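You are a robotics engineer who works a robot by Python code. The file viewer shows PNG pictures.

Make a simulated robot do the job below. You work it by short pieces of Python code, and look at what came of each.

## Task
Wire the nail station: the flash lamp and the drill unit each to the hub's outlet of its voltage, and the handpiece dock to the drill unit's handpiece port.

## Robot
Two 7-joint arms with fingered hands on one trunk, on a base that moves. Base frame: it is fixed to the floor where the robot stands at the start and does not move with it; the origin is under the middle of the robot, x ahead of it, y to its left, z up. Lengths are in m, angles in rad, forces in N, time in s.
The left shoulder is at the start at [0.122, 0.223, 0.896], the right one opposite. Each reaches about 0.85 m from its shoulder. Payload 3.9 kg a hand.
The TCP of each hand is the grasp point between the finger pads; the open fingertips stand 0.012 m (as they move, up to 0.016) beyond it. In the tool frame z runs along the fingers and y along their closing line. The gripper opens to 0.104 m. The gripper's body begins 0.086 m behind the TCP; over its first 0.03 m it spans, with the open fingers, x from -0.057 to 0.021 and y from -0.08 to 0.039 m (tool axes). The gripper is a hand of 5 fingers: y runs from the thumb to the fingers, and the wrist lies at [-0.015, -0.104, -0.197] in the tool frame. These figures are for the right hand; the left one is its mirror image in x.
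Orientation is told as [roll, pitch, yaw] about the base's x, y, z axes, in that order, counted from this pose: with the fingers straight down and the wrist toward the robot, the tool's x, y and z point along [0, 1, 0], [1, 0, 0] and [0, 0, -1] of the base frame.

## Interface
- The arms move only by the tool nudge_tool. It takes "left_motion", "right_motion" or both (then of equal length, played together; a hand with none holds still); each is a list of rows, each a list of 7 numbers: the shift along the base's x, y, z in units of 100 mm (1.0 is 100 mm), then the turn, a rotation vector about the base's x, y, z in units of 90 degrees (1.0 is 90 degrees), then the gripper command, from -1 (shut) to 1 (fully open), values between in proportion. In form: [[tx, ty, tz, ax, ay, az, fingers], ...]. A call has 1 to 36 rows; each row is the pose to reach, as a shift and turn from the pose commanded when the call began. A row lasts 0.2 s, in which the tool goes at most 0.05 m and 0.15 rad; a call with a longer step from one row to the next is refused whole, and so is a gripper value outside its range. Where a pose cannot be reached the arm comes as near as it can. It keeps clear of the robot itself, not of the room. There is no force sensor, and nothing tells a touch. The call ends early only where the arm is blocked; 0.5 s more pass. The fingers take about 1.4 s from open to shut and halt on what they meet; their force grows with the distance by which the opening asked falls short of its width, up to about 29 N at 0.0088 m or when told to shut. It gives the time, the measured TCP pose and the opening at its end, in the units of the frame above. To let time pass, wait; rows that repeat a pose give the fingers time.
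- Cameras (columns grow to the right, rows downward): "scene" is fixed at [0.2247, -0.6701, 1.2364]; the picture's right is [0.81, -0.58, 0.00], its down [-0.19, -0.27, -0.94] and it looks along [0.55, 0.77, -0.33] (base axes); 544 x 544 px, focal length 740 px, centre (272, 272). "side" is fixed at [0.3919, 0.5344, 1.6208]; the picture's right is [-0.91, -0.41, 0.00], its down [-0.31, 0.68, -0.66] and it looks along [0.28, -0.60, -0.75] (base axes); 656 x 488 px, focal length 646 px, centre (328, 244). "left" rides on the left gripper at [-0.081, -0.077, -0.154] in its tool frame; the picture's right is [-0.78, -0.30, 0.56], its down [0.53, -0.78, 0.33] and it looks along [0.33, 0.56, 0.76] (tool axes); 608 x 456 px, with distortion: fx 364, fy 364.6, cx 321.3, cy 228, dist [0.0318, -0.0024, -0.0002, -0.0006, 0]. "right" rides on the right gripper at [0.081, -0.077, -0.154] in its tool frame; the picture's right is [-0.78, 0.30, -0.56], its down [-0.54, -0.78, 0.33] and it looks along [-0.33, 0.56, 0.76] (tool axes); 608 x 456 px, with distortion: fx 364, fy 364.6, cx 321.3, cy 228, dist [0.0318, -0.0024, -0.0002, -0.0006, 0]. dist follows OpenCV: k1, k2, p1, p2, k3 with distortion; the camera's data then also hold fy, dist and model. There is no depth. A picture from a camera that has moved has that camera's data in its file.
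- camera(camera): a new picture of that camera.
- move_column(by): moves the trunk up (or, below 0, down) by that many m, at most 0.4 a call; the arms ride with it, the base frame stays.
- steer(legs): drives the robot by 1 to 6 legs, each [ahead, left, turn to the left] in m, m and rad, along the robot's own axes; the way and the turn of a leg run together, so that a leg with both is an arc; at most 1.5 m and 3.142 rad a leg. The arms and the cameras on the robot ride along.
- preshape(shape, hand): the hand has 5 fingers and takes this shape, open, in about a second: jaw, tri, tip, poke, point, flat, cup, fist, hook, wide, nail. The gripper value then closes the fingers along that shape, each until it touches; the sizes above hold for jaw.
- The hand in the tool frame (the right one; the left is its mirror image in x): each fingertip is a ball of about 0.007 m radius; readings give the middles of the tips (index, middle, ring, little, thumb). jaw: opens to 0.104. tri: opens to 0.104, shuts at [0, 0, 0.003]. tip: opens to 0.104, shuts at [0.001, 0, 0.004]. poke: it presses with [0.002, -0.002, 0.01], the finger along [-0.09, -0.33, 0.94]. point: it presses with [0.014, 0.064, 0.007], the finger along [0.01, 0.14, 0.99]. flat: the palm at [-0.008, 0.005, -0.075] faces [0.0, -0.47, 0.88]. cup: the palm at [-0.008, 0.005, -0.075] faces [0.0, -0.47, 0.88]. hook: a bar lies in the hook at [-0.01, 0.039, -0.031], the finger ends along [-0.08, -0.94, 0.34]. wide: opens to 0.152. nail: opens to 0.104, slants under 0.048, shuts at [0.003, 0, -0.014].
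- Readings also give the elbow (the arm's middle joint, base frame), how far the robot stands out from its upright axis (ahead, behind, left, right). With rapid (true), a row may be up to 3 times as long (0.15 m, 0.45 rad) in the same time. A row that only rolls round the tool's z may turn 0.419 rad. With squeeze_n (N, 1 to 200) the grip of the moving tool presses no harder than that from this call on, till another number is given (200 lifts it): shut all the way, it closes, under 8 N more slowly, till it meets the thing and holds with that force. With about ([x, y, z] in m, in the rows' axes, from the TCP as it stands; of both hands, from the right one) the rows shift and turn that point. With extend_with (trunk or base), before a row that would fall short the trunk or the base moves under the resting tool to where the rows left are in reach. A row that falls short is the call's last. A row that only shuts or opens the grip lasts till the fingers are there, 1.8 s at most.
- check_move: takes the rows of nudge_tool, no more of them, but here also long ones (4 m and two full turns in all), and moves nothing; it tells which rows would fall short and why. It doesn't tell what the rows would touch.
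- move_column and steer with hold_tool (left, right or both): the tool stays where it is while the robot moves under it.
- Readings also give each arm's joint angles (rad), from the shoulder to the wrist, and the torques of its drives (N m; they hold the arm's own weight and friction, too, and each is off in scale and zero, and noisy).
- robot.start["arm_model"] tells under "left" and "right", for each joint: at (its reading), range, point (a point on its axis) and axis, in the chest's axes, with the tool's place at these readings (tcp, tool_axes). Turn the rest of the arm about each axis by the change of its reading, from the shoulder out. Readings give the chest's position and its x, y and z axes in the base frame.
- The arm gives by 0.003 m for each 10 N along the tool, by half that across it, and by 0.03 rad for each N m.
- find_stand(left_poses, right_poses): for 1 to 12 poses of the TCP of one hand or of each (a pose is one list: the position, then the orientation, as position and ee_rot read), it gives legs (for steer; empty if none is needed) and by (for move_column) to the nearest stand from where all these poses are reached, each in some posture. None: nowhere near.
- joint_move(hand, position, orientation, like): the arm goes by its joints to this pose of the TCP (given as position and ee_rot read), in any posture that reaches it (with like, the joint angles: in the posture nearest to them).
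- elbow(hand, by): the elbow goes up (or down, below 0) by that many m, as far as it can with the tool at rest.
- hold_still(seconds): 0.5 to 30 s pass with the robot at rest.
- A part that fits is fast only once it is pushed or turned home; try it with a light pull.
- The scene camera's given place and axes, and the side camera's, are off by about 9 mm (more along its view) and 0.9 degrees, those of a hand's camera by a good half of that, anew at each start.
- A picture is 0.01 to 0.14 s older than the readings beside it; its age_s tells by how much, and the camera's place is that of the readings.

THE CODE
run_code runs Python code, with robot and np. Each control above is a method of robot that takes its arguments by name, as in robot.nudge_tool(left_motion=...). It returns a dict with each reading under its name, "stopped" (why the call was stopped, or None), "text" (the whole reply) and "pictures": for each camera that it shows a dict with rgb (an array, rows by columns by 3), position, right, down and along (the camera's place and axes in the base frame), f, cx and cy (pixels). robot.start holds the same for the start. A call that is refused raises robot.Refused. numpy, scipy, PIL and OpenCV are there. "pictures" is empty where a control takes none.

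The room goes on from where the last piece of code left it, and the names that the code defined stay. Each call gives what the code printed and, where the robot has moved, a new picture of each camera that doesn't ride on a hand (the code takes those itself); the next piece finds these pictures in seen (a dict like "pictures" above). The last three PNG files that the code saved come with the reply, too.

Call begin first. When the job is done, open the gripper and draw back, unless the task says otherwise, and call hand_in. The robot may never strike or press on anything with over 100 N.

Request:
begin()

```text
The code runs in /workdir/runs/start0.
t: 0.0
left_position: [0.441, 0.2323, 1.072]
left_ee_rot: [0.0, 0.003, 0.001]
left_grip_width: 0.104
left_shape: jaw
left_fingertips: [[-0.0055, 0.0581, 0.0035], [0.0104, 0.0587, 0.0042], [0.0278, 0.0596, 0.0004], [0.0425, 0.0572, -0.0195], [-0.0005, -0.0594, 0.0026]]
left_joint angles: [2.772, 0.859, -1.206, 1.763, 1.77, -2.012, 0.967]
left_joint torques: [9.46, -4.31, 3.07, -2.29, -0.67, 0.52, -0.02]
left_elbow: [0.2795, 0.4586, 1.0641]
right_position: [0.426, -0.097, 1.129]
right_ee_rot: [0.0, 0.002, 0.002]
right_grip_width: 0.1038
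right_shape: jaw
right_fingertips: [[0.007, 0.058, 0.0028], [-0.0115, 0.0578, 0.0042], [-0.028, 0.0588, 0.0009], [-0.0428, 0.0565, -0.0184], [-0.0001, -0.059, 0.0025]]
right_joint angles: [2.92, 0.464, -1.264, 1.511, 1.829, -2.012, 1.147]
right_joint torques: [10.01, -1.34, 4.16, -3.26, -0.66, 0.42, -0.17]
right_elbow: [0.2984, -0.3527, 1.1411]
trunk travel left (down, up): [-0.05, 0.341]
robot x, y, heading: [0.0008, 0.0013, -0.002]
stands out: [0.517, 0.457, 0.535, 0.427]
chest position: [0.0881, 0.0003, 0.9103]
chest axes: [[0.9162, -0.0003, -0.4007], [0.0, 1.0, -0.0007], [0.4007, 0.0006, 0.9162]]
at 0 s; pictures: scene, side
```

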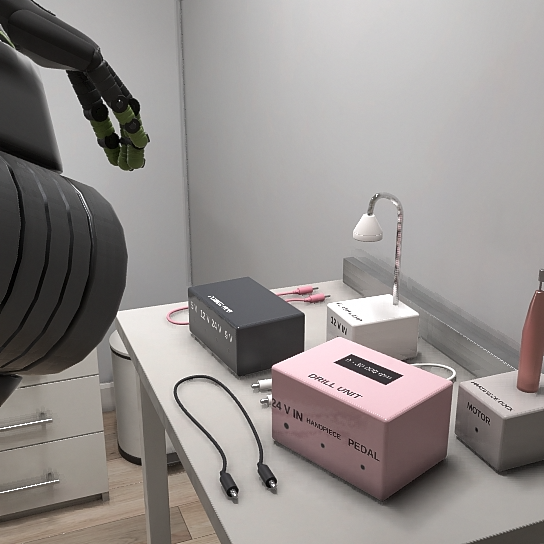

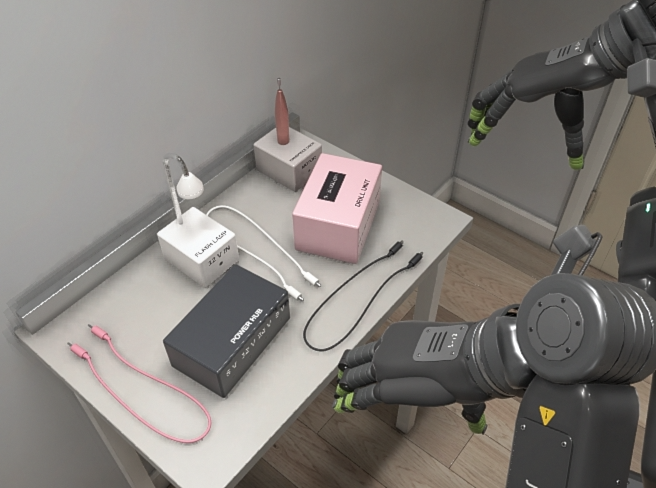

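```python
from PIL import Image
import cv2, json
print(robot.start.keys())
print(json.dumps(robot.start['arm_model'], default=lambda o: np.array(o).tolist()))
P={}
for c in ['scene','side','left','right']:
    r=robot.camera(camera=c)
    print(r['text'])
    P[c]=r['pictures'][c]
    print({k:v for k,v in P[c].items() if k!='rgb'})
def save(p,name,s=2,box=None):
    im=Image.fromarray(p['rgb'] if isinstance(p,dict) else p)
    if box: im=im.crop(box)
    im=im.resize((int(im.width*s),int(im.height*s)),Image.LANCZOS)
    im.save(name)
save(P['scene'],'a.png',3,(150,170,544,544))
save(P['side'],'b.png',2.5,(0,60,500,488))
save(np.hstack([P['left']['rgb'],P['right']['rgb']]),'c.png',1.3)
```

```text
dict_keys(['stopped', 'text', 't', 'left_position', 'left_ee_rot', 'left_grip_width', 'left_shape', 'left_fingertips', 'left_joint angles', 'left_joint torques', 'left_elbow', 'right_position', 'right_ee_rot', 'right_grip_width', 'right_shape', 'right_fingertips', 'right_joint angles', 'right_joint torques', 'right_elbow', 'trunk travel left (down, up)', 'robot x, y, heading', 'stands out', 'chest position', 'chest axes', 'pictures', 'arm_model'])
{"left": {"at": [2.77158, 0.85818, -1.2069, 1.76278, 1.76941, -2.01236, 0.96674], "range": [[-1.15192, 2.96706], [-0.40143, 2.56563], [-2.56563, 2.56563], [0.03491, 2.51327], [-2.86234, 2.86234], [-2.00713, 2.00713], [-3.00197, 3.00197]], "point": [[0.0374, 0.1529, 0.0], [0.0374, 0.2224, 0.0], [0.0604, 0.2968, 0.0601], [0.1127, 0.458, 0.2158], [0.1052, 0.3984, 0.2944], [0.0803, 0.2453, 0.4293], [0.1282, 0.2454, 0.4024]], "axis": [[0.0003, -1.0, -0.0006], [-0.9333, -0.0005, 0.3592], [-0.2346, -0.7563, -0.6107], [0.9689, -0.2324, -0.0845], [0.1214, 0.7446, -0.6564], [-0.4025, -0.5676, -0.7182], [-0.8722, -0.0006, 0.4892]], "slides": [false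, false, false, false, false, false, false], "tcp": [0.2552, 0.2305, 0.2907], "tool_axes": [[-0.0003, 1.0, 0.0007], [0.9156, 0.0, 0.4022], [0.4022, 0.0007, -0.9156]]}, "right": {"at": [2.91906, 0.46443, -1.26344, 1.51111, 1.82998, -2.01202, 1.14616], "range": [[-1.15192, 2.96706], [-0.40143, 2.56563], [-2.56563, 2.56563], [0.03491, 2.51327], [-2.86234, 2.86234], [-2.00713, 2.00713], [-3.00197, 3.00197]], "point": [[0.0375, -0.1542, -0.0002], [0.0375, -0.2237, -0.0002], [0.0567, -0.2677, 0.0855], [0.0973, -0.3535, 0.2952], [0.083, -0.2838, 0.3637], [0.0439, -0.1144, 0.4736], [0.0918, -0.1144, 0.4467]], "axis": [[0.0003, -1.0, -0.0006], [0.9759, 0.0004, -0.218], [0.1951, -0.4483, 0.8723], [-0.9597, -0.2709, 0.0754], [-0.1905, 0.8236, 0.5343], [0.4458, -0.4123, 0.7945], [0.8722, 0.0005, -0.4891]], "slides": [false, false, false, false, false, false, false], "tcp": [0.2188, -0.0993, 0.335], "tool_axes": [[-0.0003, 1.0, 0.0006], [0.9155, 0.0, 0.4022], [0.4022, 0.0007, -0.9155]]}}
taken
{'position': array([ 0.2247, -0.6701,  1.2364]), 'right': array([ 0.8112, -0.5847,  0.    ]), 'down': array([-0.1946, -0.27  , -0.943 ]), 'along': array([ 0.5514,  0.765 , -0.3328]), 'f': 740.5, 'cx': 272.0, 'cy': 272.0, 'age_s': 0.057}
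taken
{'position': array([0.3919, 0.5344, 1.6208]), 'right': array([-0.91  , -0.4146,  0.    ]), 'down': array([-0.31  ,  0.6806, -0.6639]), 'along': array([ 0.2752, -0.6041, -0.7479]), 'f': 646.1, 'cx': 328.0, 'cy': 244.0, 'age_s': 0.033}
taken
{'position': array([0.3629, 0.151 , 1.2265]), 'right': array([-0.2982, -0.7762, -0.5555]), 'down': array([-0.776 ,  0.536 , -0.3325]), 'along': array([ 0.5558,  0.3319, -0.7621]), 'f': 364.0, 'cx': 321.3, 'cy': 228.0, 'fy': 364.6, 'dist': array([ 0.0318, -0.0024, -0.0002, -0.0006,  0.    ]), 'model': 'radial', 'age_s': 0.026}
taken
{'position': array([ 0.3466, -0.0166,  1.283 ]), 'right': array([ 0.2949, -0.7768,  0.5564]), 'down': array([-0.7776, -0.5335, -0.3328]), 'along': array([ 0.5554, -0.3344, -0.7614]), 'f': 364.0, 'cx': 321.3, 'cy': 228.0, 'fy': 364.6, 'dist': array([ 0.0318, -0.0024, -0.0002, -0.0006,  0.    ]), 'model': 'radial', 'age_s': 0.04}
at 0 s; pictures: a.png, b.png, c.png
```

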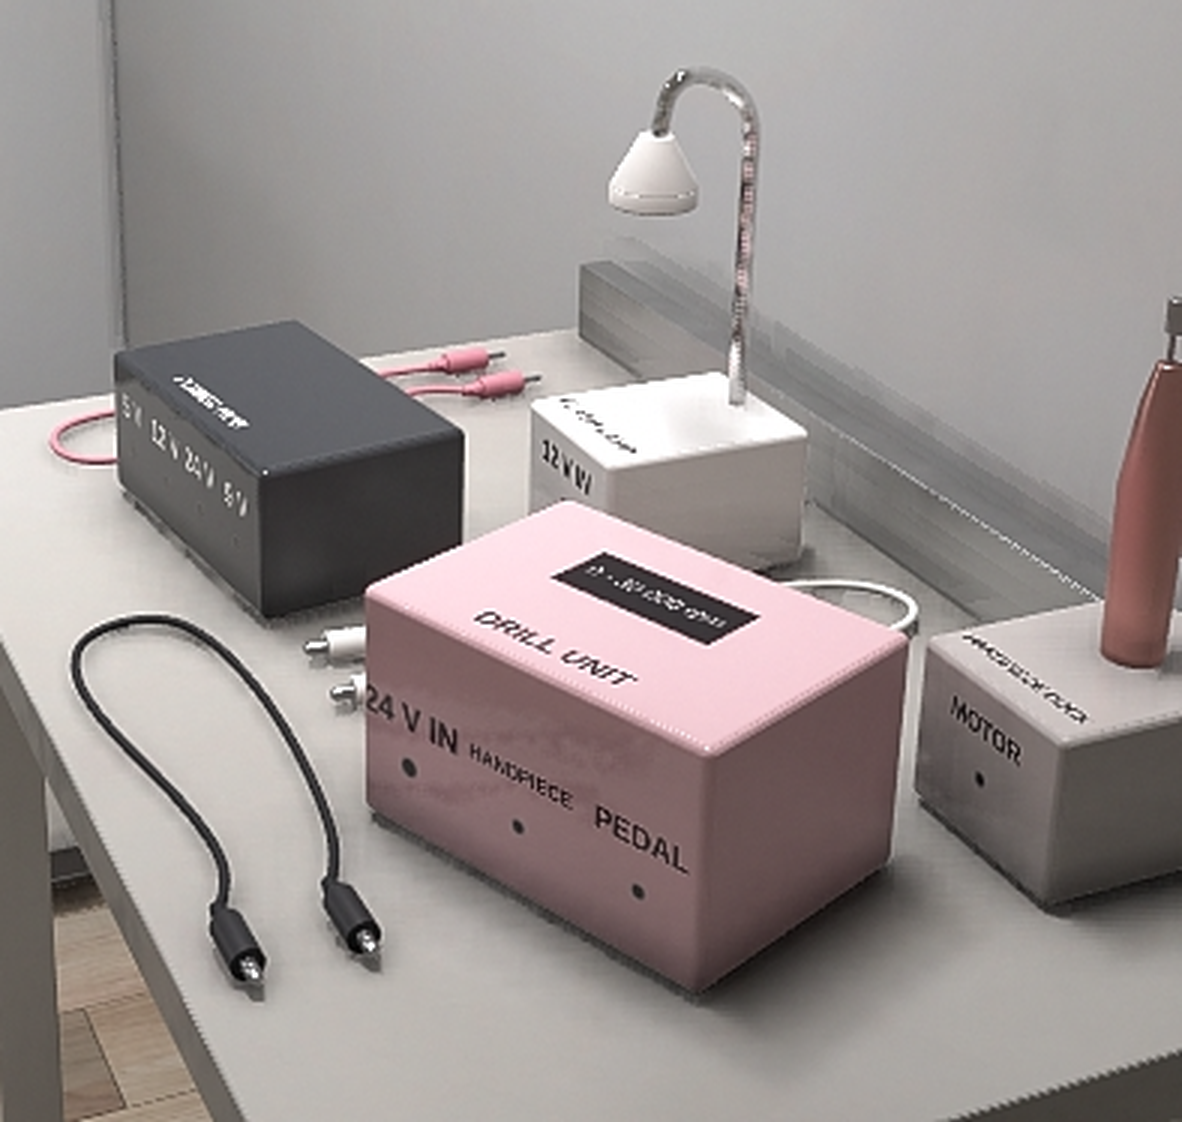

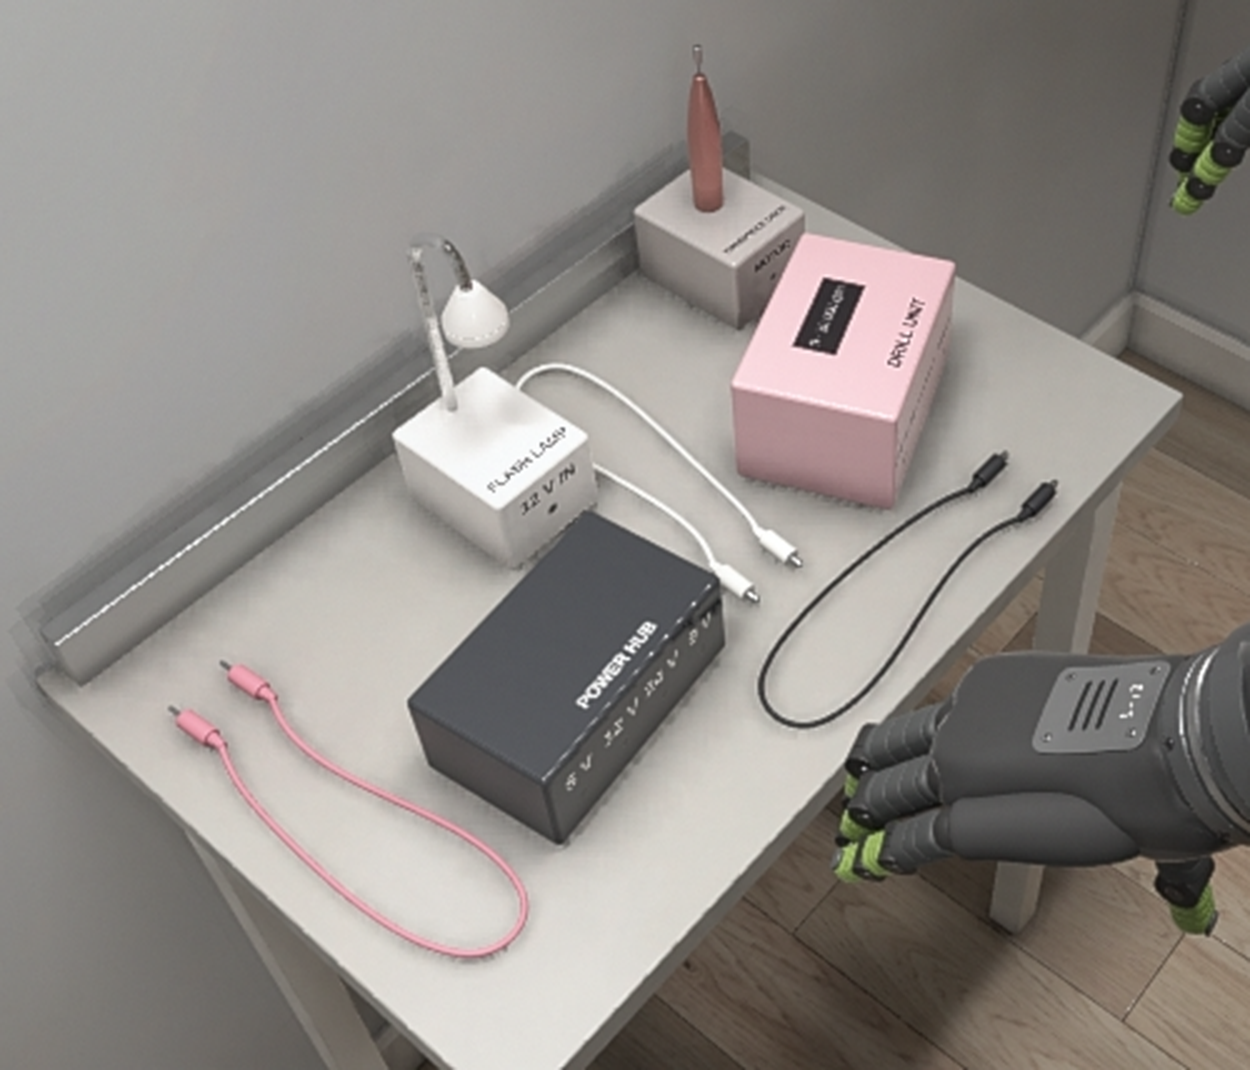

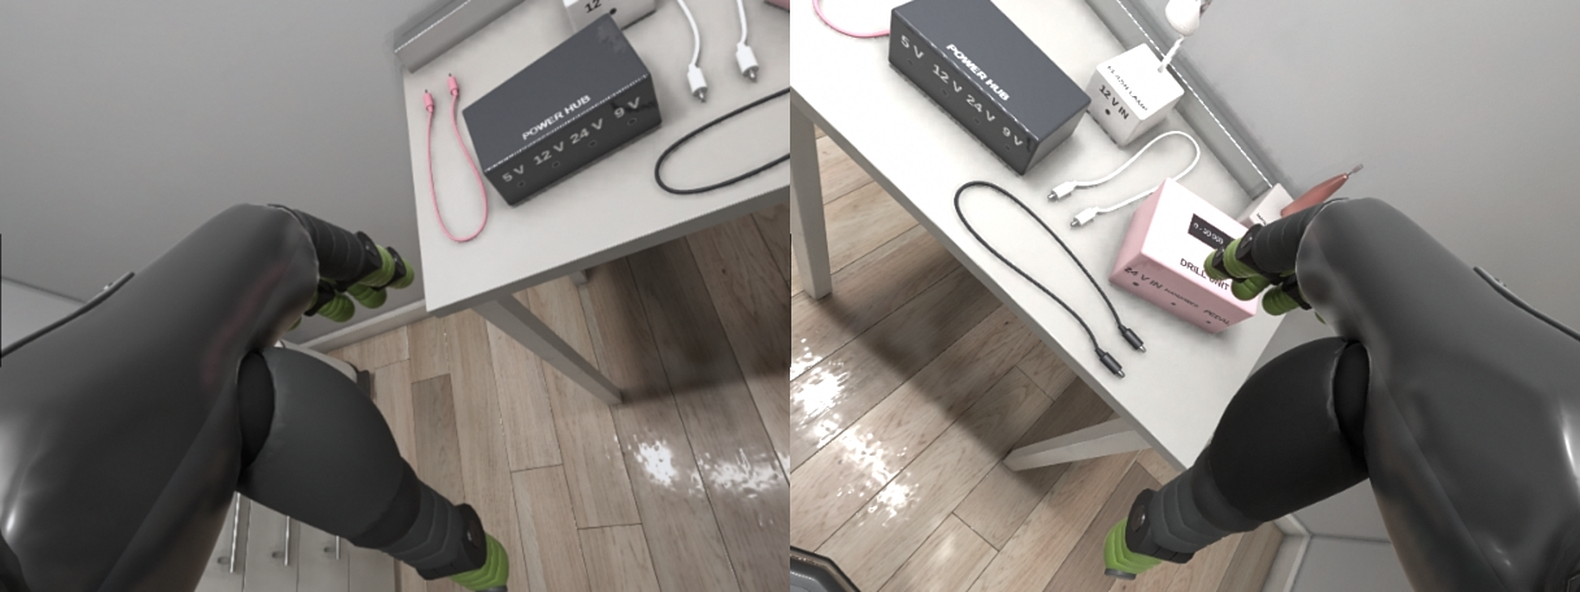

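```python
from PIL import ImageDraw
def grid(p,name,box,s=4,step=20):
    rgb=p['rgb'] if isinstance(p,dict) else p
    im=Image.fromarray(rgb).crop(box)
    im=im.resize((int(im.width*s),int(im.height*s)),Image.BICUBIC)
    d=ImageDraw.Draw(im)
    for x in range((box[0]//step+1)*step,box[2],step):
        X=(x-box[0]+0.5)*s
        d.line([(X,0),(X,8)],fill=(255,0,0)); d.text((X+2,8),str(x),fill=(255,0,0))
        for y in range((box[1]//step+1)*step,box[3],step):
            Y=(y-box[1]+0.5)*s
            d.ellipse([X-1,Y-1,X+1,Y+1],fill=(255,0,0))
    for y in range((box[1]//step+1)*step,box[3],step):
        Y=(y-box[1]+0.5)*s
        d.line([(0,Y),(8,Y)],fill=(255,0,0)); d.text((10,Y-5),str(y),fill=(255,0,0))
    if name: im.save(name)
    return im
grid(P['left'],'a.png',(300,0,608,260),4)
grid(P['right'],'b.png',(40,0,400,320),4)
grid(P['scene'],'c.png',(160,260,544,520),4)
```

```text
at 0 s; pictures: a.png, b.png, c.png
```

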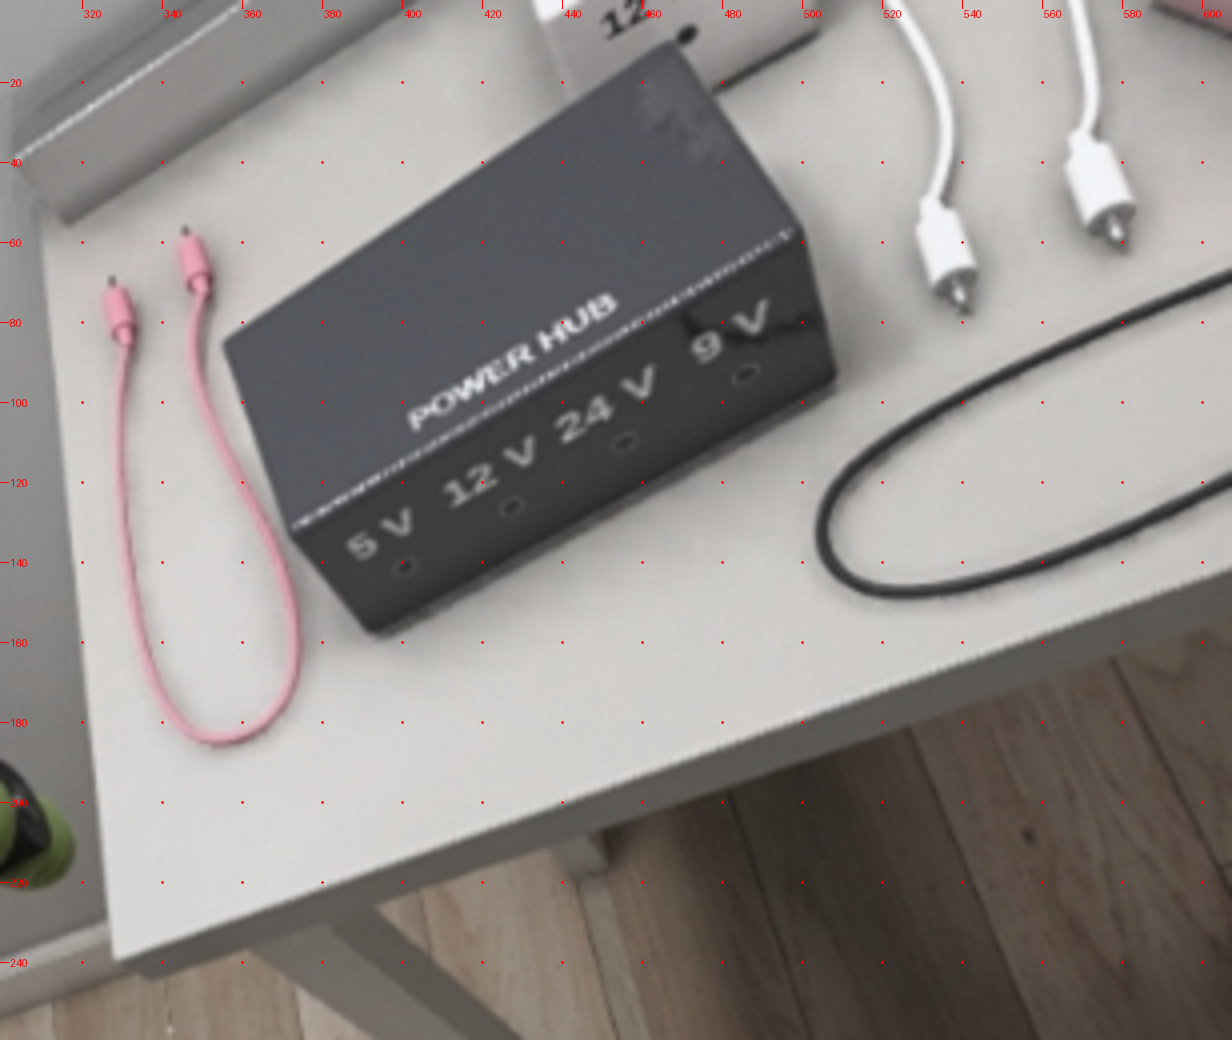

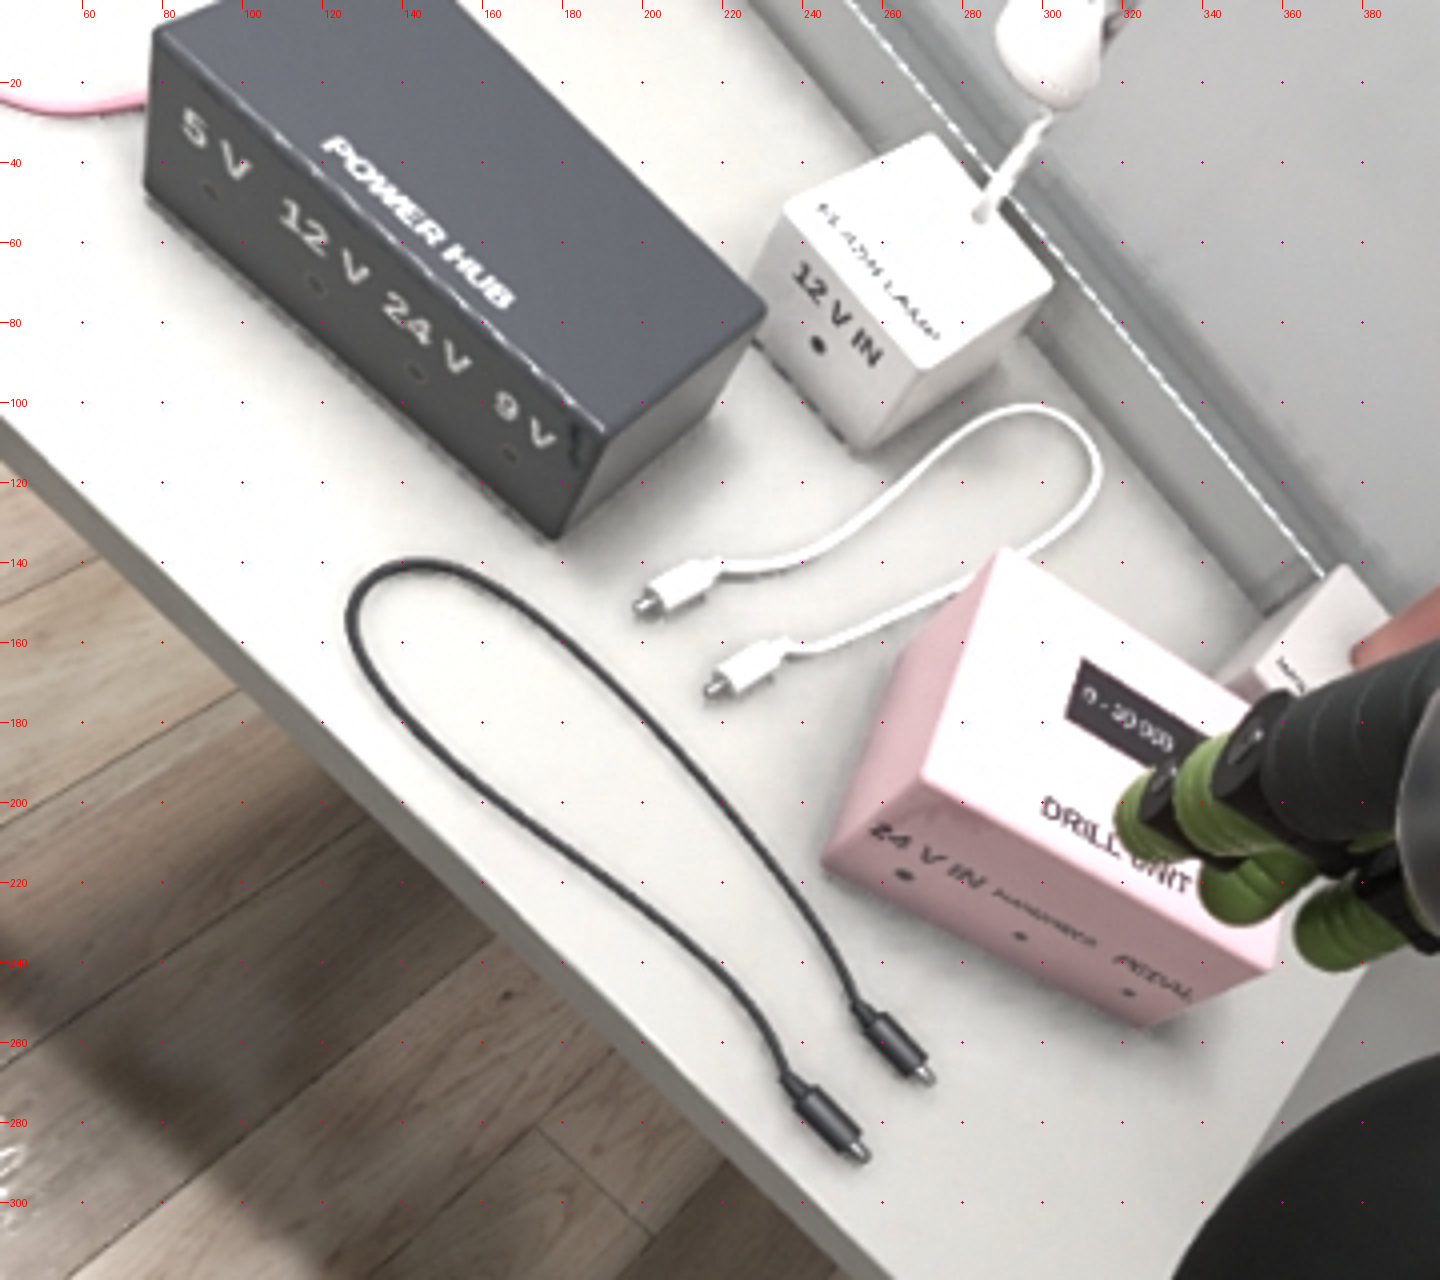

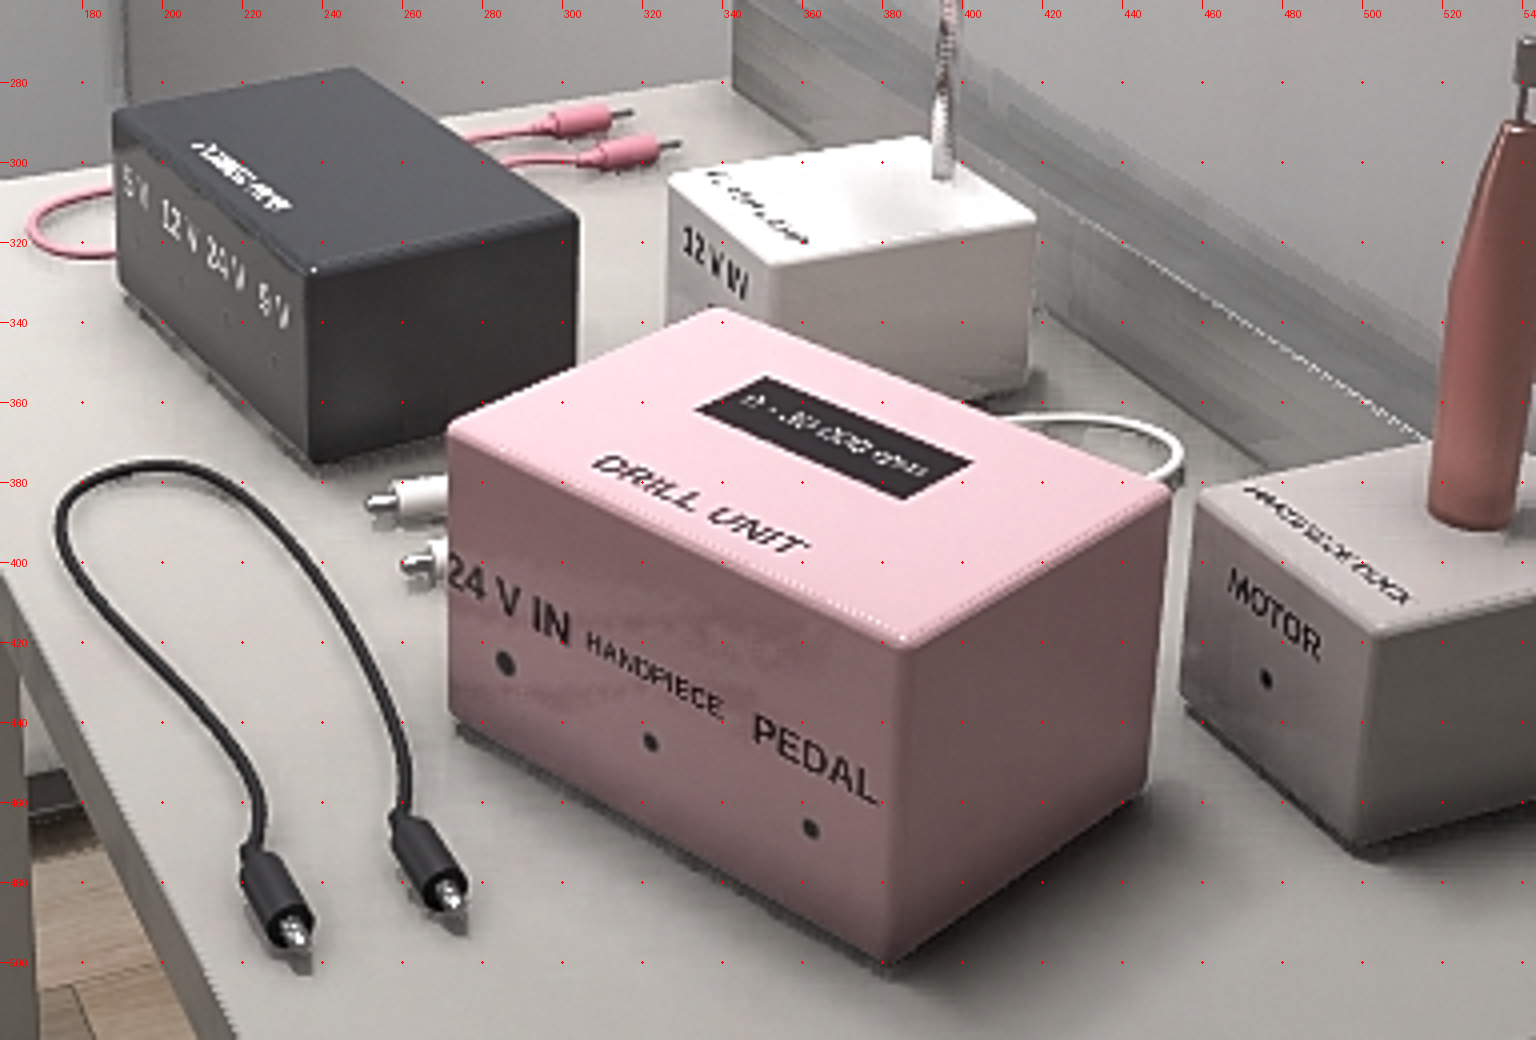

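```python
from scipy.spatial.transform import Rotation as Rot
from scipy.optimize import least_squares
np.set_printoptions(precision=4,suppress=True,linewidth=160)
def camR(p): 
    R=np.array([p['right'],p['down'],p['along']]).T
    U,S,Vt=np.linalg.svd(R); return U@Vt
def Kd(p):
    K=np.array([[p['f'],0,p['cx']],[0,p.get('fy',p['f']),p['cy']],[0,0,1.]])
    return K,np.array(p.get('dist',np.zeros(5)),float)
def ray(p,uv):
    K,d=Kd(p)
    n=cv2.undistortPoints(np.array([[uv]],float),K,d)[0,0]
    v=camR(p)@np.array([n[0],n[1],1]); return np.array(p['position']),v/np.linalg.norm(v)
def proj(p,X):
    K,d=Kd(p); X=np.atleast_2d(X)
    Y=(X-p['position'])@camR(p)
    x=Y[:,0]/Y[:,2]; y=Y[:,1]/Y[:,2]; r2=x*x+y*y
    k=1+d[0]*r2+d[1]*r2*r2+d[4]*r2**3
    xd=x*k+2*d[2]*x*y+d[3]*(r2+2*x*x); yd=y*k+d[2]*(r2+2*y*y)+2*d[3]*x*y
    return np.stack([K[0,0]*xd+K[0,2],K[1,1]*yd+K[1,2]],1).squeeze()
def tri(obs):
    A=np.zeros((3,3));b=np.zeros(3)
    for p,uv in obs:
        o,v=ray(p,uv); M=np.eye(3)-np.outer(v,v); A+=M;b+=M@o
    X=np.linalg.solve(A,b)
    return X,[np.round(proj(p,X)-uv,1).tolist() for p,uv in obs]
def onz(p,uv,z):
    o,v=ray(p,uv); return o+v*(z-o[2])/v[2]
L=lambda x,y:(P['left'],(300+x/4,y/4))
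Rr=lambda x,y:(P['right'],(40+x/4,y/4))
S=lambda x,y:(P['scene'],(160+x/4,260+y/4))
D=lambda x,y:(P['side'],(x/2.5,60+y/2.5))
pts={
'hub5':[L(404,566),Rr(210,190)],
'hub12':[L(511,507),Rr(317,284)],
'hub24':[L(624,442),Rr(416,373)],
'hub9':[L(746,374),Rr(510,454),S(274,360)],
'lamp':[L(687,35),Rr(818,344),D(553,508)],
'd24':[Rr(904,875),S(506,663)],
'dhp':[Rr(1020,936),S(651,742)],
'dped':[Rr(1128,993),S(811,829)],
'dock':[S(1266,679),D(773,275)],
'w1tip':[L(962,303),Rr(637,607),S(366,503),D(757,598)],
'w2tip':[L(1120,238),Rr(706,691),S(402,566),D(800,563)],
'b1tip':[Rr(932,1079),S(456,900),D(1005,455)],
'b2tip':[Rr(866,1156),S(299,940),D(1055,484)],
'p1tip':[L(185,228),S(680,144),D(222,663)],
'p2tip':[L(112,278),S(633,113),D(171,708)],
'tablecorner':[L(114,960)],
'hubFRtop':[L(800,228),Rr(604,434),S(312,273),D(722,582)],
'hubFLtop':[L(293,528),Rr(153,34),S(114,112),D(545,784)],
'hubBRtop':[L(673,42),Rr(766,310),S(578,214),D(590,511)],
'drFLtop':[Rr(922,778),S(449,430),D(897,419)],
'drFRtop':[Rr(1272,969),S(905,648),D(955,262)],
'drBLtop':[Rr(1003,548),S(718,308),D(732,383)],
'drBRtop':[S(1172,490),D(806,236)],
'dockFLtop':[S(1196,490),D(738,264)],
'dockFRtop':[S(1378,636),D(804,209)],
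'lampFLtop':[Rr(783,205),S(668,178),D(503,507)],
'lampFRtop':[Rr(924,369),S(774,265),D(590,430)],
'lampBRtop':[Rr(1054,282),S(1035,215),D(484,368)],
}
X0={}
for k,o in pts.items():
    if len(o)>1:
        X0[k],e=tri(o); print(k,X0[k],e)
```

```text
hub5 [0.6882 0.1684 0.8462] [[-2.5, -3.0], [-1.9, 3.7]]
hub12 [0.6834 0.1319 0.8446] [[-2.6, -3.2], [-1.9, 3.6]]
hub24 [0.6777 0.0954 0.8443] [[-2.5, -3.1], [-1.8, 3.2]]
hub9 [0.6821 0.0588 0.8299] [[-4.3, -1.0], [0.1, 5.2], [0.3, -1.6]]
lamp [0.8206 0.0017 0.8289] [[-4.8, -1.7], [-0.4, 3.7], [0.9, -0.3]]
d24 [ 0.6355 -0.1273  0.8254] [[-0.4, 0.4], [0.6, -0.5]]
dhp [ 0.6416 -0.1792  0.8257] [[-0.2, 0.2], [0.3, -0.2]]
dped [ 0.6476 -0.2311  0.8261] [[0.1, -0.1], [-0.1, 0.1]]
dock [ 0.7873 -0.2531  0.8294] [[1.3, -1.1], [0.5, 0.9]]
w1tip [ 0.6772 -0.0009  0.8058] [[-5.1, -2.0], [0.3, 4.1], [0.7, -1.3], [1.1, 1.2]]
w2tip [ 0.6645 -0.0377  0.8049] [[-5.8, -1.6], [0.8, 3.9], [0.4, -1.4], [1.1, 1.3]]
b1tip [ 0.5805 -0.1788  0.8047] [[1.0, 0.8], [-0.6, -0.7], [-0.7, 0.7]]
b2tip [ 0.5416 -0.1685  0.8039] [[1.4, 1.0], [-0.9, -0.8], [-0.9, 0.9]]
p1tip [0.9518 0.1741 0.8039] [[-2.0, 1.1], [1.8, -0.1], [2.4, -0.0]]
p2tip [0.959  0.2127 0.804 ] [[-1.8, 1.2], [1.8, -0.2], [2.4, -0.1]]
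hubFRtop [0.6819 0.0354 0.8684] [[-5.5, 0.2], [-0.1, 5.4], [0.3, -1.5], [0.2, -0.9]]
hubFLtop [0.7053 0.1943 0.869 ] [[-3.8, 1.3], [0.9, 6.2], [1.9, -2.2], [0.9, -0.6]]
hubBRtop [0.7762 0.0212 0.8686] [[-5.2, -1.1], [-0.5, 3.8], [1.0, -0.5], [1.6, 0.0]]
drFLtop [ 0.6322 -0.1057  0.8872] [[1.1, 1.6], [0.3, -1.9], [-0.6, 1.5]]
drFRtop [ 0.6513 -0.2563  0.8881] [[0.6, 0.6], [1.2, -1.7], [0.1, 1.3]]
drBLtop [ 0.7381 -0.0914  0.8888] [[-0.2, 1.2], [1.2, -1.9], [-0.0, 0.9]]
drBRtop [ 0.7559 -0.2417  0.8879] [[0.4, -0.3], [0.1, 0.2]]
dockFLtop [ 0.7967 -0.2175  0.8656] [[1.0, -0.9], [0.4, 0.7]]
dockFRtop [ 0.7791 -0.291   0.864 ] [[2.2, -2.0], [0.8, 1.4]]
lampFLtop [0.8304 0.0403 0.8657] [[-1.1, 3.1], [1.2, -3.0], [-0.8, 0.3]]
lampFRtop [ 0.8117 -0.0354  0.8654] [[-0.3, 2.0], [1.9, -3.2], [0.1, 1.6]]
lampBRtop [ 0.9047 -0.0584  0.8661] [[-2.2, 1.4], [1.9, -2.2], [0.2, -0.5]]
at 0 s; pictures: none, as the robot has not moved
```

```python
import time
for k,o in {'lamphead':[S(0,0)],}.items(): pass
A=lambda x,y:(P['scene'],(150+x/3,170+y/3))
print('lamp head',tri([A(654,195),D(477,315)]))
print('lamp top',tri([A(695,72),D(428,240)]))
print('lamp pole base',tri([A(737,403),D(449,408)]))
print('hp tip',tri([A(1176,300),D(698,47)]))
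print('hp base',tri([A(1132,658),D(707,203)]))
for n,uv in {'tFR':(1182,397),'tBL':(37,680),'tBR':(752,175),'railL':(82,683),'dockBLbot':(638,272)}.items():
    print(n,onz(*D(*uv),0.798))
print('tFL',onz(*L(114,960),0.798))
R0=np.array([[0,1,0],[1,0,0],[0,0,-1.]]).T
def rpy2R(rpy): return Rot.from_euler('xyz',rpy).as_matrix()@R0
def R2rpy(R): return Rot.from_matrix(R@R0.T).as_euler('xyz')
ST=dict(robot.start)
def upd(r):
    for k,v in r.items():
        if k not in('pictures',): ST[k]=v
    return r
def pose(h): return np.array(ST[h+'_position'],float),rpy2R(ST[h+'_ee_rot'])
CMD={h:pose(h) for h in('left','right')}
GR={'left':1.0,'right':1.0}
r=upd(robot.preshape(shape='tip',hand='right')); print(r['text'])
r=upd(robot.preshape(shape='tri',hand='left')); print(r['text'])
```

```text
lamp head (array([ 0.8566, -0.0078,  0.9696]), [[2.4, -2.4], [1.4, 2.6]])
lamp top (array([ 0.8786, -0.0061,  1.0199]), [[2.3, -2.6], [1.4, 2.9]])
lamp pole base (array([ 0.9037, -0.0162,  0.8646]), [[1.3, -1.2], [0.8, 1.3]])
hp tip (array([ 0.8454, -0.2674,  0.9973]), [[1.9, -2.1], [0.6, 1.6]])
hp base (array([ 0.8463, -0.2676,  0.8646]), [[1.8, -1.7], [0.6, 1.3]])
tFR [ 0.4869 -0.2902  0.798 ]
tBL [1.0536 0.2297 0.798 ]
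tBR [ 0.8723 -0.3875  0.798 ]
railL [1.0272 0.22   0.798 ]
dockBLbot [ 0.8997 -0.2467  0.798 ]
tFL [0.6495 0.3336 0.798 ]
t: 0.9
left_position: [0.4416, 0.2329, 1.0724]
left_ee_rot: [-0.002, 0.003, 0.001]
left_grip_width: 0.104
left_shape: jaw
left_fingertips: [[-0.0055, 0.0581, 0.0035], [0.0104, 0.0587, 0.0042], [0.0278, 0.0596, 0.0004], [0.0425, 0.0572, -0.0195], [-0.0005, -0.0594, 0.0026]]
left_joint angles: [2.77, 0.857, -1.208, 1.761, 1.77, -2.012, 0.967]
left_joint torques: [9.16, -4.83, 3.27, -2.61, -0.64, 0.5, -0.01]
left_elbow: [0.2745, 0.4571, 1.0623]
right_position: [0.4257, -0.0974, 1.1292]
right_ee_rot: [-0.002, 0.002, 0.002]
right_grip_width: 0.1029
right_shape: tip
right_fingertips: [[0.0009, 0.0579, 0.0026], [-0.0097, -0.0043, -0.0426], [-0.0247, -0.0088, -0.0508], [-0.0371, -0.0089, -0.0551], [-0.0001, -0.059, 0.0025]]
right_joint angles: [2.92, 0.464, -1.264, 1.51, 1.831, -2.014, 1.145]
right_joint torques: [9.72, -0.94, 4.03, -3.17, -0.6, 0.41, -0.17]
right_elbow: [0.2984, -0.3527, 1.1411]
trunk travel left (down, up): [-0.05, 0.341]
robot x, y, heading: [0.0008, 0.0013, -0.002]
stands out: [0.518, 0.457, 0.535, 0.427]
chest position: [0.0881, 0.0003, 0.9104]
chest axes: [[0.9162, -0.0003, -0.4006], [0.0, 1.0, -0.0007], [0.4006, 0.0006, 0.9162]]
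t: 1.8
left_position: [0.4415, 0.2329, 1.0724]
left_ee_rot: [-0.002, 0.003, 0.001]
left_grip_width: 0.1019
left_shape: tri
left_fingertips: [[-0.0094, 0.0577, 0.0029], [0.0086, 0.0587, 0.0041], [0.0257, -0.0081, -0.0505], [0.0368, -0.0082, -0.0561], [-0.0005, -0.0594, 0.0026]]
left_joint angles: [2.77, 0.857, -1.208, 1.761, 1.768, -2.012, 0.967]
left_joint torques: [9.03, -4.44, 3.12, -2.23, -0.61, 0.51, -0.04]
left_elbow: [0.2745, 0.4571, 1.0623]
right_position: [0.4257, -0.0974, 1.1291]
right_ee_rot: [-0.002, 0.002, 0.002]
right_grip_width: 0.1037
right_shape: tip
right_fingertips: [[0.001, 0.0585, 0.0016], [-0.0091, -0.0034, -0.0472], [-0.0249, -0.0075, -0.055], [-0.0369, -0.0084, -0.0607], [0.0, -0.0598, 0.002]]
right_joint angles: [2.92, 0.464, -1.264, 1.51, 1.831, -2.014, 1.145]
right_joint torques: [9.66, -1.2, 4.05, -3.51, -0.63, 0.38, -0.18]
right_elbow: [0.2984, -0.3527, 1.1411]
trunk travel left (down, up): [-0.05, 0.341]
robot x, y, heading: [0.0008, 0.0013, -0.002]
stands out: [0.518, 0.457, 0.535, 0.427]
chest position: [0.0881, 0.0003, 0.9104]
chest axes: [[0.9162, -0.0003, -0.4007], [0.0, 1.0, -0.0007], [0.4007, 0.0006, 0.9162]]
at 2 s; pictures: scene, side
```

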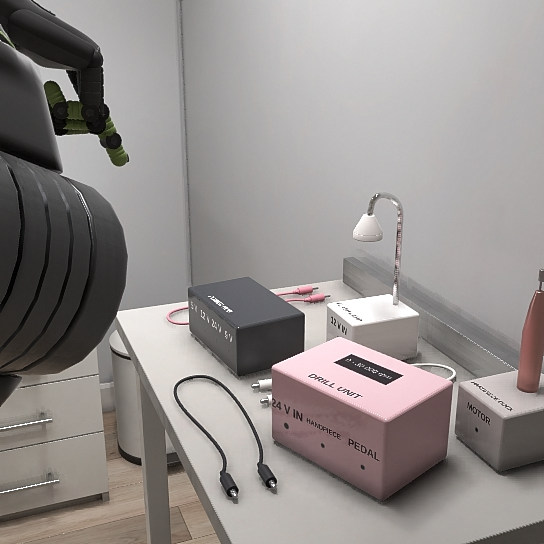

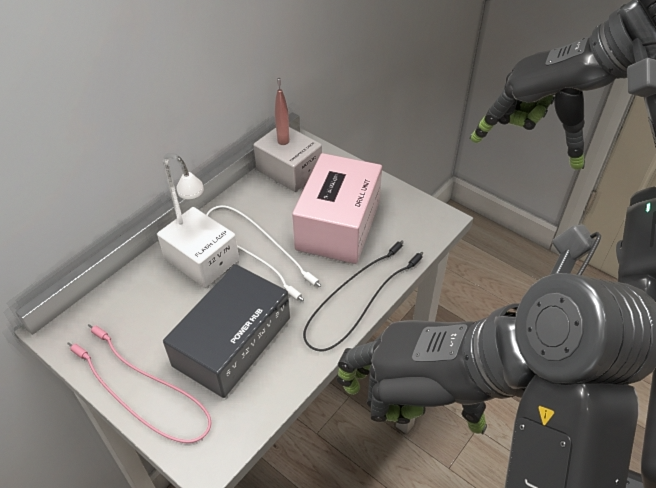

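```python
AM=robot.start['arm_model']
def chest(): return np.array(ST['chest position'],float),np.array(ST['chest axes'],float).T
def rod(a,t):
    K=np.array([[0,-a[2],a[1]],[a[2],0,-a[0]],[-a[1],a[0],0]]); return np.eye(3)+np.sin(t)*K+(1-np.cos(t))*K@K
AMn={h:{'at':np.array(AM[h]['at']),'rng':np.array(AM[h]['range']),'pt':np.array(AM[h]['point']),'ax':np.array([np.array(a)/np.linalg.norm(a) for a in AM[h]['axis']]),'tcp':np.array(AM[h]['tcp']),'R':np.array(AM[h]['tool_axes']).T} for h in AM}
def fk(h,q,ch=None,full=False):
    m=AMn[h]; cp,cR=ch if ch is not None else chest()
    R=cR.copy(); t=cp.copy(); pts=[];axs=[]
    for i in range(7):
        pts.append(R@m['pt'][i]+t); axs.append(R@m['ax'][i])
        Ri=rod(m['ax'][i],q[i]-m['at'][i])
        t=t+R@(m['pt'][i]-Ri@m['pt'][i]); R=R@Ri
    p=R@m['tcp']+t; Rt=R@m['R']
    return (p,Rt,np.array(pts),np.array(axs)) if full else (p,Rt)
def ik(h,p,R,q0,ch=None,it=80,margin=0.03):
    m=AMn[h]; q=np.array(q0,float); lo=m['rng'][:,0]+margin; hi=m['rng'][:,1]-margin
    q=np.clip(q,lo,hi)
    for _ in range(it):
        pp,RR,pts,axs=fk(h,q,ch,True)
        e=np.r_[p-pp,0.3*Rot.from_matrix(R@RR.T).as_rotvec()]
        if np.linalg.norm(e)<2e-4: break
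        J=np.vstack([np.cross(axs,pp-pts).T,0.3*axs.T])
        free=np.ones(7,bool)
        for _2 in range(3):
            Jf=J*free
            dq=Jf.T@np.linalg.solve(Jf@Jf.T+1e-4*np.eye(6),e)
            bad=((q<=lo+1e-9)&(dq<0))|((q>=hi-1e-9)&(dq>0))
            if not bad.any(): break
            free&=~bad
        n=np.abs(dq).max()
        if n>0.3: dq*=0.3/n
        q=np.clip(q+dq,lo,hi)
    return q,np.linalg.norm(e)
rng=np.random.default_rng(0)
def iks(h,p,R,n=20,ch=None):
    m=AMn[h]; out=[]
    for i in range(n):
        q,e=ik(h,p,R,ST[h+'_joint angles'] if i==0 else rng.uniform(m['rng'][:,0],m['rng'][:,1]),ch,it=50)
        if e<1e-3:
            mg=np.minimum(q-m['rng'][:,0],m['rng'][:,1]-q).min()
            out.append((mg,q))
    out.sort(key=lambda x:-x[0]); return out
print(fk('right',ST['right_joint angles']),pose('right'))
def plugR(h,yaw,tilt,roll=0):
    # plug axis a horizontal with heading yaw (deg); pin on the index side; tilt: fingers lean forward along a
    y=np.radians(yaw); a=np.array([np.cos(y),np.sin(y),0]); t=np.radians(tilt); up=np.array([0,0,1.])
    z=a*np.sin(t)-up*np.cos(t); fx=a*np.cos(t)+up*np.sin(t)
    x=fx if h=='right' else -fx
    R=np.array([x,np.cross(z,x),z]).T
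    return rod(a,np.radians(roll))@R
for h in('right','left'):
  for name,p,yaw in [('hub24',(0.67,0.10,0.826),-8),('d24',(0.615,-0.13,0.826),7),('lamp',(0.80,0.005,0.826),-14),('dock',(0.77,-0.25,0.826),-14),('white',(0.69,-0.02,0.805),165),('black',(0.57,-0.15,0.805),-105),('pink',(0.93,0.19,0.805),-14)]:
    s=[]
    for tilt in(0,20,40):
        o=iks(h,np.array(p),plugR(h,yaw,tilt),8)
        s.append((tilt,len(o),round(o[0][0],2) if o else None))
    print(h,name,s)
```

```text
(array([ 0.4224, -0.0992,  1.1298]), array([[ 0.0002,  0.9999,  0.0004],
       [ 1.    , -0.0003, -0.0018],
       [-0.0018,  0.0004, -0.9999]])) (array([ 0.4257, -0.0974,  1.1291]), array([[-0.002,  1.   , -0.002],
       [ 1.   ,  0.002, -0.002],
       [-0.002, -0.002, -1.   ]]))
right hub24 [(0, 0, None), (20, 0, None), (40, 0, None)]
right d24 [(0, 2, np.float64(0.05)), (20, 2, np.float64(0.11)), (40, 2, np.float64(0.05))]
right lamp [(0, 0, None), (20, 0, None), (40, 0, None)]
right dock [(0, 0, None), (20, 5, np.float64(0.2)), (40, 4, np.float64(0.37))]
right white [(0, 4, np.float64(0.68)), (20, 7, np.float64(0.16)), (40, 0, None)]
right black [(0, 3, np.float64(0.04)), (20, 0, None), (40, 0, None)]
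right pink [(0, 0, None), (20, 0, None), (40, 0, None)]
left hub24 [(0, 4, np.float64(0.05)), (20, 4, np.float64(0.06)), (40, 4, np.float64(0.08))]
left d24 [(0, 0, None), (20, 0, None), (40, 0, None)]
left lamp [(0, 0, None), (20, 0, None), (40, 2, np.float64(0.28))]
left dock [(0, 0, None), (20, 0, None), (40, 0, None)]
left white [(0, 0, None), (20, 0, None), (40, 0, None)]
left black [(0, 3, np.float64(0.37)), (20, 3, np.float64(0.56)), (40, 6, np.float64(0.71))]
left pink [(0, 0, None), (20, 0, None), (40, 0, None)]
at 2 s; pictures: none, as the robot has not moved
```

```python
def sync(h=None):
    for k in ([h] if h else ['left','right']): CMD[k]=pose(k)
def brief(r=None):
    r=r or ST
    print('t',ST['t'],'stopped',r.get('stopped'))
    for h in('left','right'):
        print(' ',h,np.array(ST[h+'_position']),np.array(ST[h+'_ee_rot']),'w',ST[h+'_grip_width'],'q',np.array(ST[h+'_joint angles']))
for by in (0.1,0.1,0.1):
    r=upd(robot.move_column(by=by,hold_tool='both')); brief(r); print(ST['chest position'],ST['chest axes'],ST['trunk travel left (down, up)'],ST['stands out'])
    if r['stopped']: break
print(r['text'])
sync()
```

```text
t 4.0 stopped None
  left [0.4418 0.2324 1.0721] [-0.002  0.004  0.001] w 0.1019 q [ 2.384  1.014 -1.393  2.033  1.618 -1.71   1.021]
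  right [ 0.4256 -0.0977  1.1282] [-0.002  0.004  0.002] w 0.1037 q [ 2.541  0.602 -1.421  1.859  1.728 -1.751  1.278]
[0.0308, -0.0002, 1.0293] [[0.9781, -0.0001, -0.2083], [0.0, 1.0, -0.0007], [0.2083, 0.0006, 0.9781]] [-0.15, 0.241] [0.518, 0.432, 0.561, 0.458]
t 6.2 stopped None
  left [0.4406 0.2323 1.0728] [-0.002  0.003  0.001] w 0.1019 q [ 2.07   1.079 -1.571  2.15   1.379 -1.466  1.082]
  right [ 0.4263 -0.0977  1.1273] [-0.002  0.004  0.002] w 0.1037 q [ 2.248  0.654 -1.588  2.037  1.524 -1.548  1.382]
[-0.0077, 0.0006, 1.1356] [[0.9973, -0.0001, -0.0734], [0.0, 1.0, -0.0007], [0.0734, 0.0007, 0.9973]] [-0.25, 0.141] [0.517, 0.393, 0.568, 0.468]
t 8.4 stopped None
  left [0.4414 0.231  1.0721] [-0.002  0.004  0.001] w 0.1019 q [ 1.833  1.087 -1.738  2.183  1.11  -1.269  1.182]
  right [ 0.4262 -0.0972  1.127 ] [-0.002  0.004  0.002] w 0.1037 q [ 2.033  0.66  -1.759  2.135  1.279 -1.398  1.513]
[-0.0263, 0.0001, 1.2347] [[1.0, 0.0, -0.0086], [0.0, 1.0, -0.0007], [0.0086, 0.0007, 1.0]] [-0.35, 0.041] [0.518, 0.335, 0.573, 0.475]
t: 8.4
left_position: [0.4414, 0.231, 1.0721]
left_ee_rot: [-0.002, 0.004, 0.001]
left_grip_width: 0.1019
left_shape: tri
left_fingertips: [[-0.0094, 0.0577, 0.0029], [0.0086, 0.0587, 0.0041], [0.0252, -0.0071, -0.0551], [0.0357, -0.0096, -0.0621], [0.0, -0.0604, 0.0025]]
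left_joint angles: [1.833, 1.087, -1.738, 2.183, 1.11, -1.269, 1.182]
left_joint torques: [12.25, -1.54, 6.4, -0.36, -0.62, 0.23, -0.03]
left_elbow: [0.1778, 0.5037, 1.2738]
right_position: [0.4262, -0.0972, 1.127]
right_ee_rot: [-0.002, 0.004, 0.002]
right_grip_width: 0.1037
right_shape: tip
right_fingertips: [[0.001, 0.0585, 0.0016], [-0.0091, -0.0034, -0.0472], [-0.0249, -0.0075, -0.055], [-0.0369, -0.0084, -0.0607], [0.0, -0.0598, 0.002]]
right_joint angles: [2.033, 0.66, -1.759, 2.135, 1.279, -1.398, 1.513]
right_joint torques: [14.17, -1.4, 7.14, -1.79, -0.62, 0.06, -0.2]
right_elbow: [0.257, -0.4116, 1.3513]
trunk travel left (down, up): [-0.35, 0.041]
robot x, y, heading: [0.0008, 0.0013, -0.002]
stands out: [0.518, 0.335, 0.573, 0.475]
chest position: [-0.0263, 0.0001, 1.2347]
chest axes: [[1.0, 0.0, -0.0086], [0.0, 1.0, -0.0007], [0.0086, 0.0007, 1.0]]
at 8 s; pictures: scene, side
```

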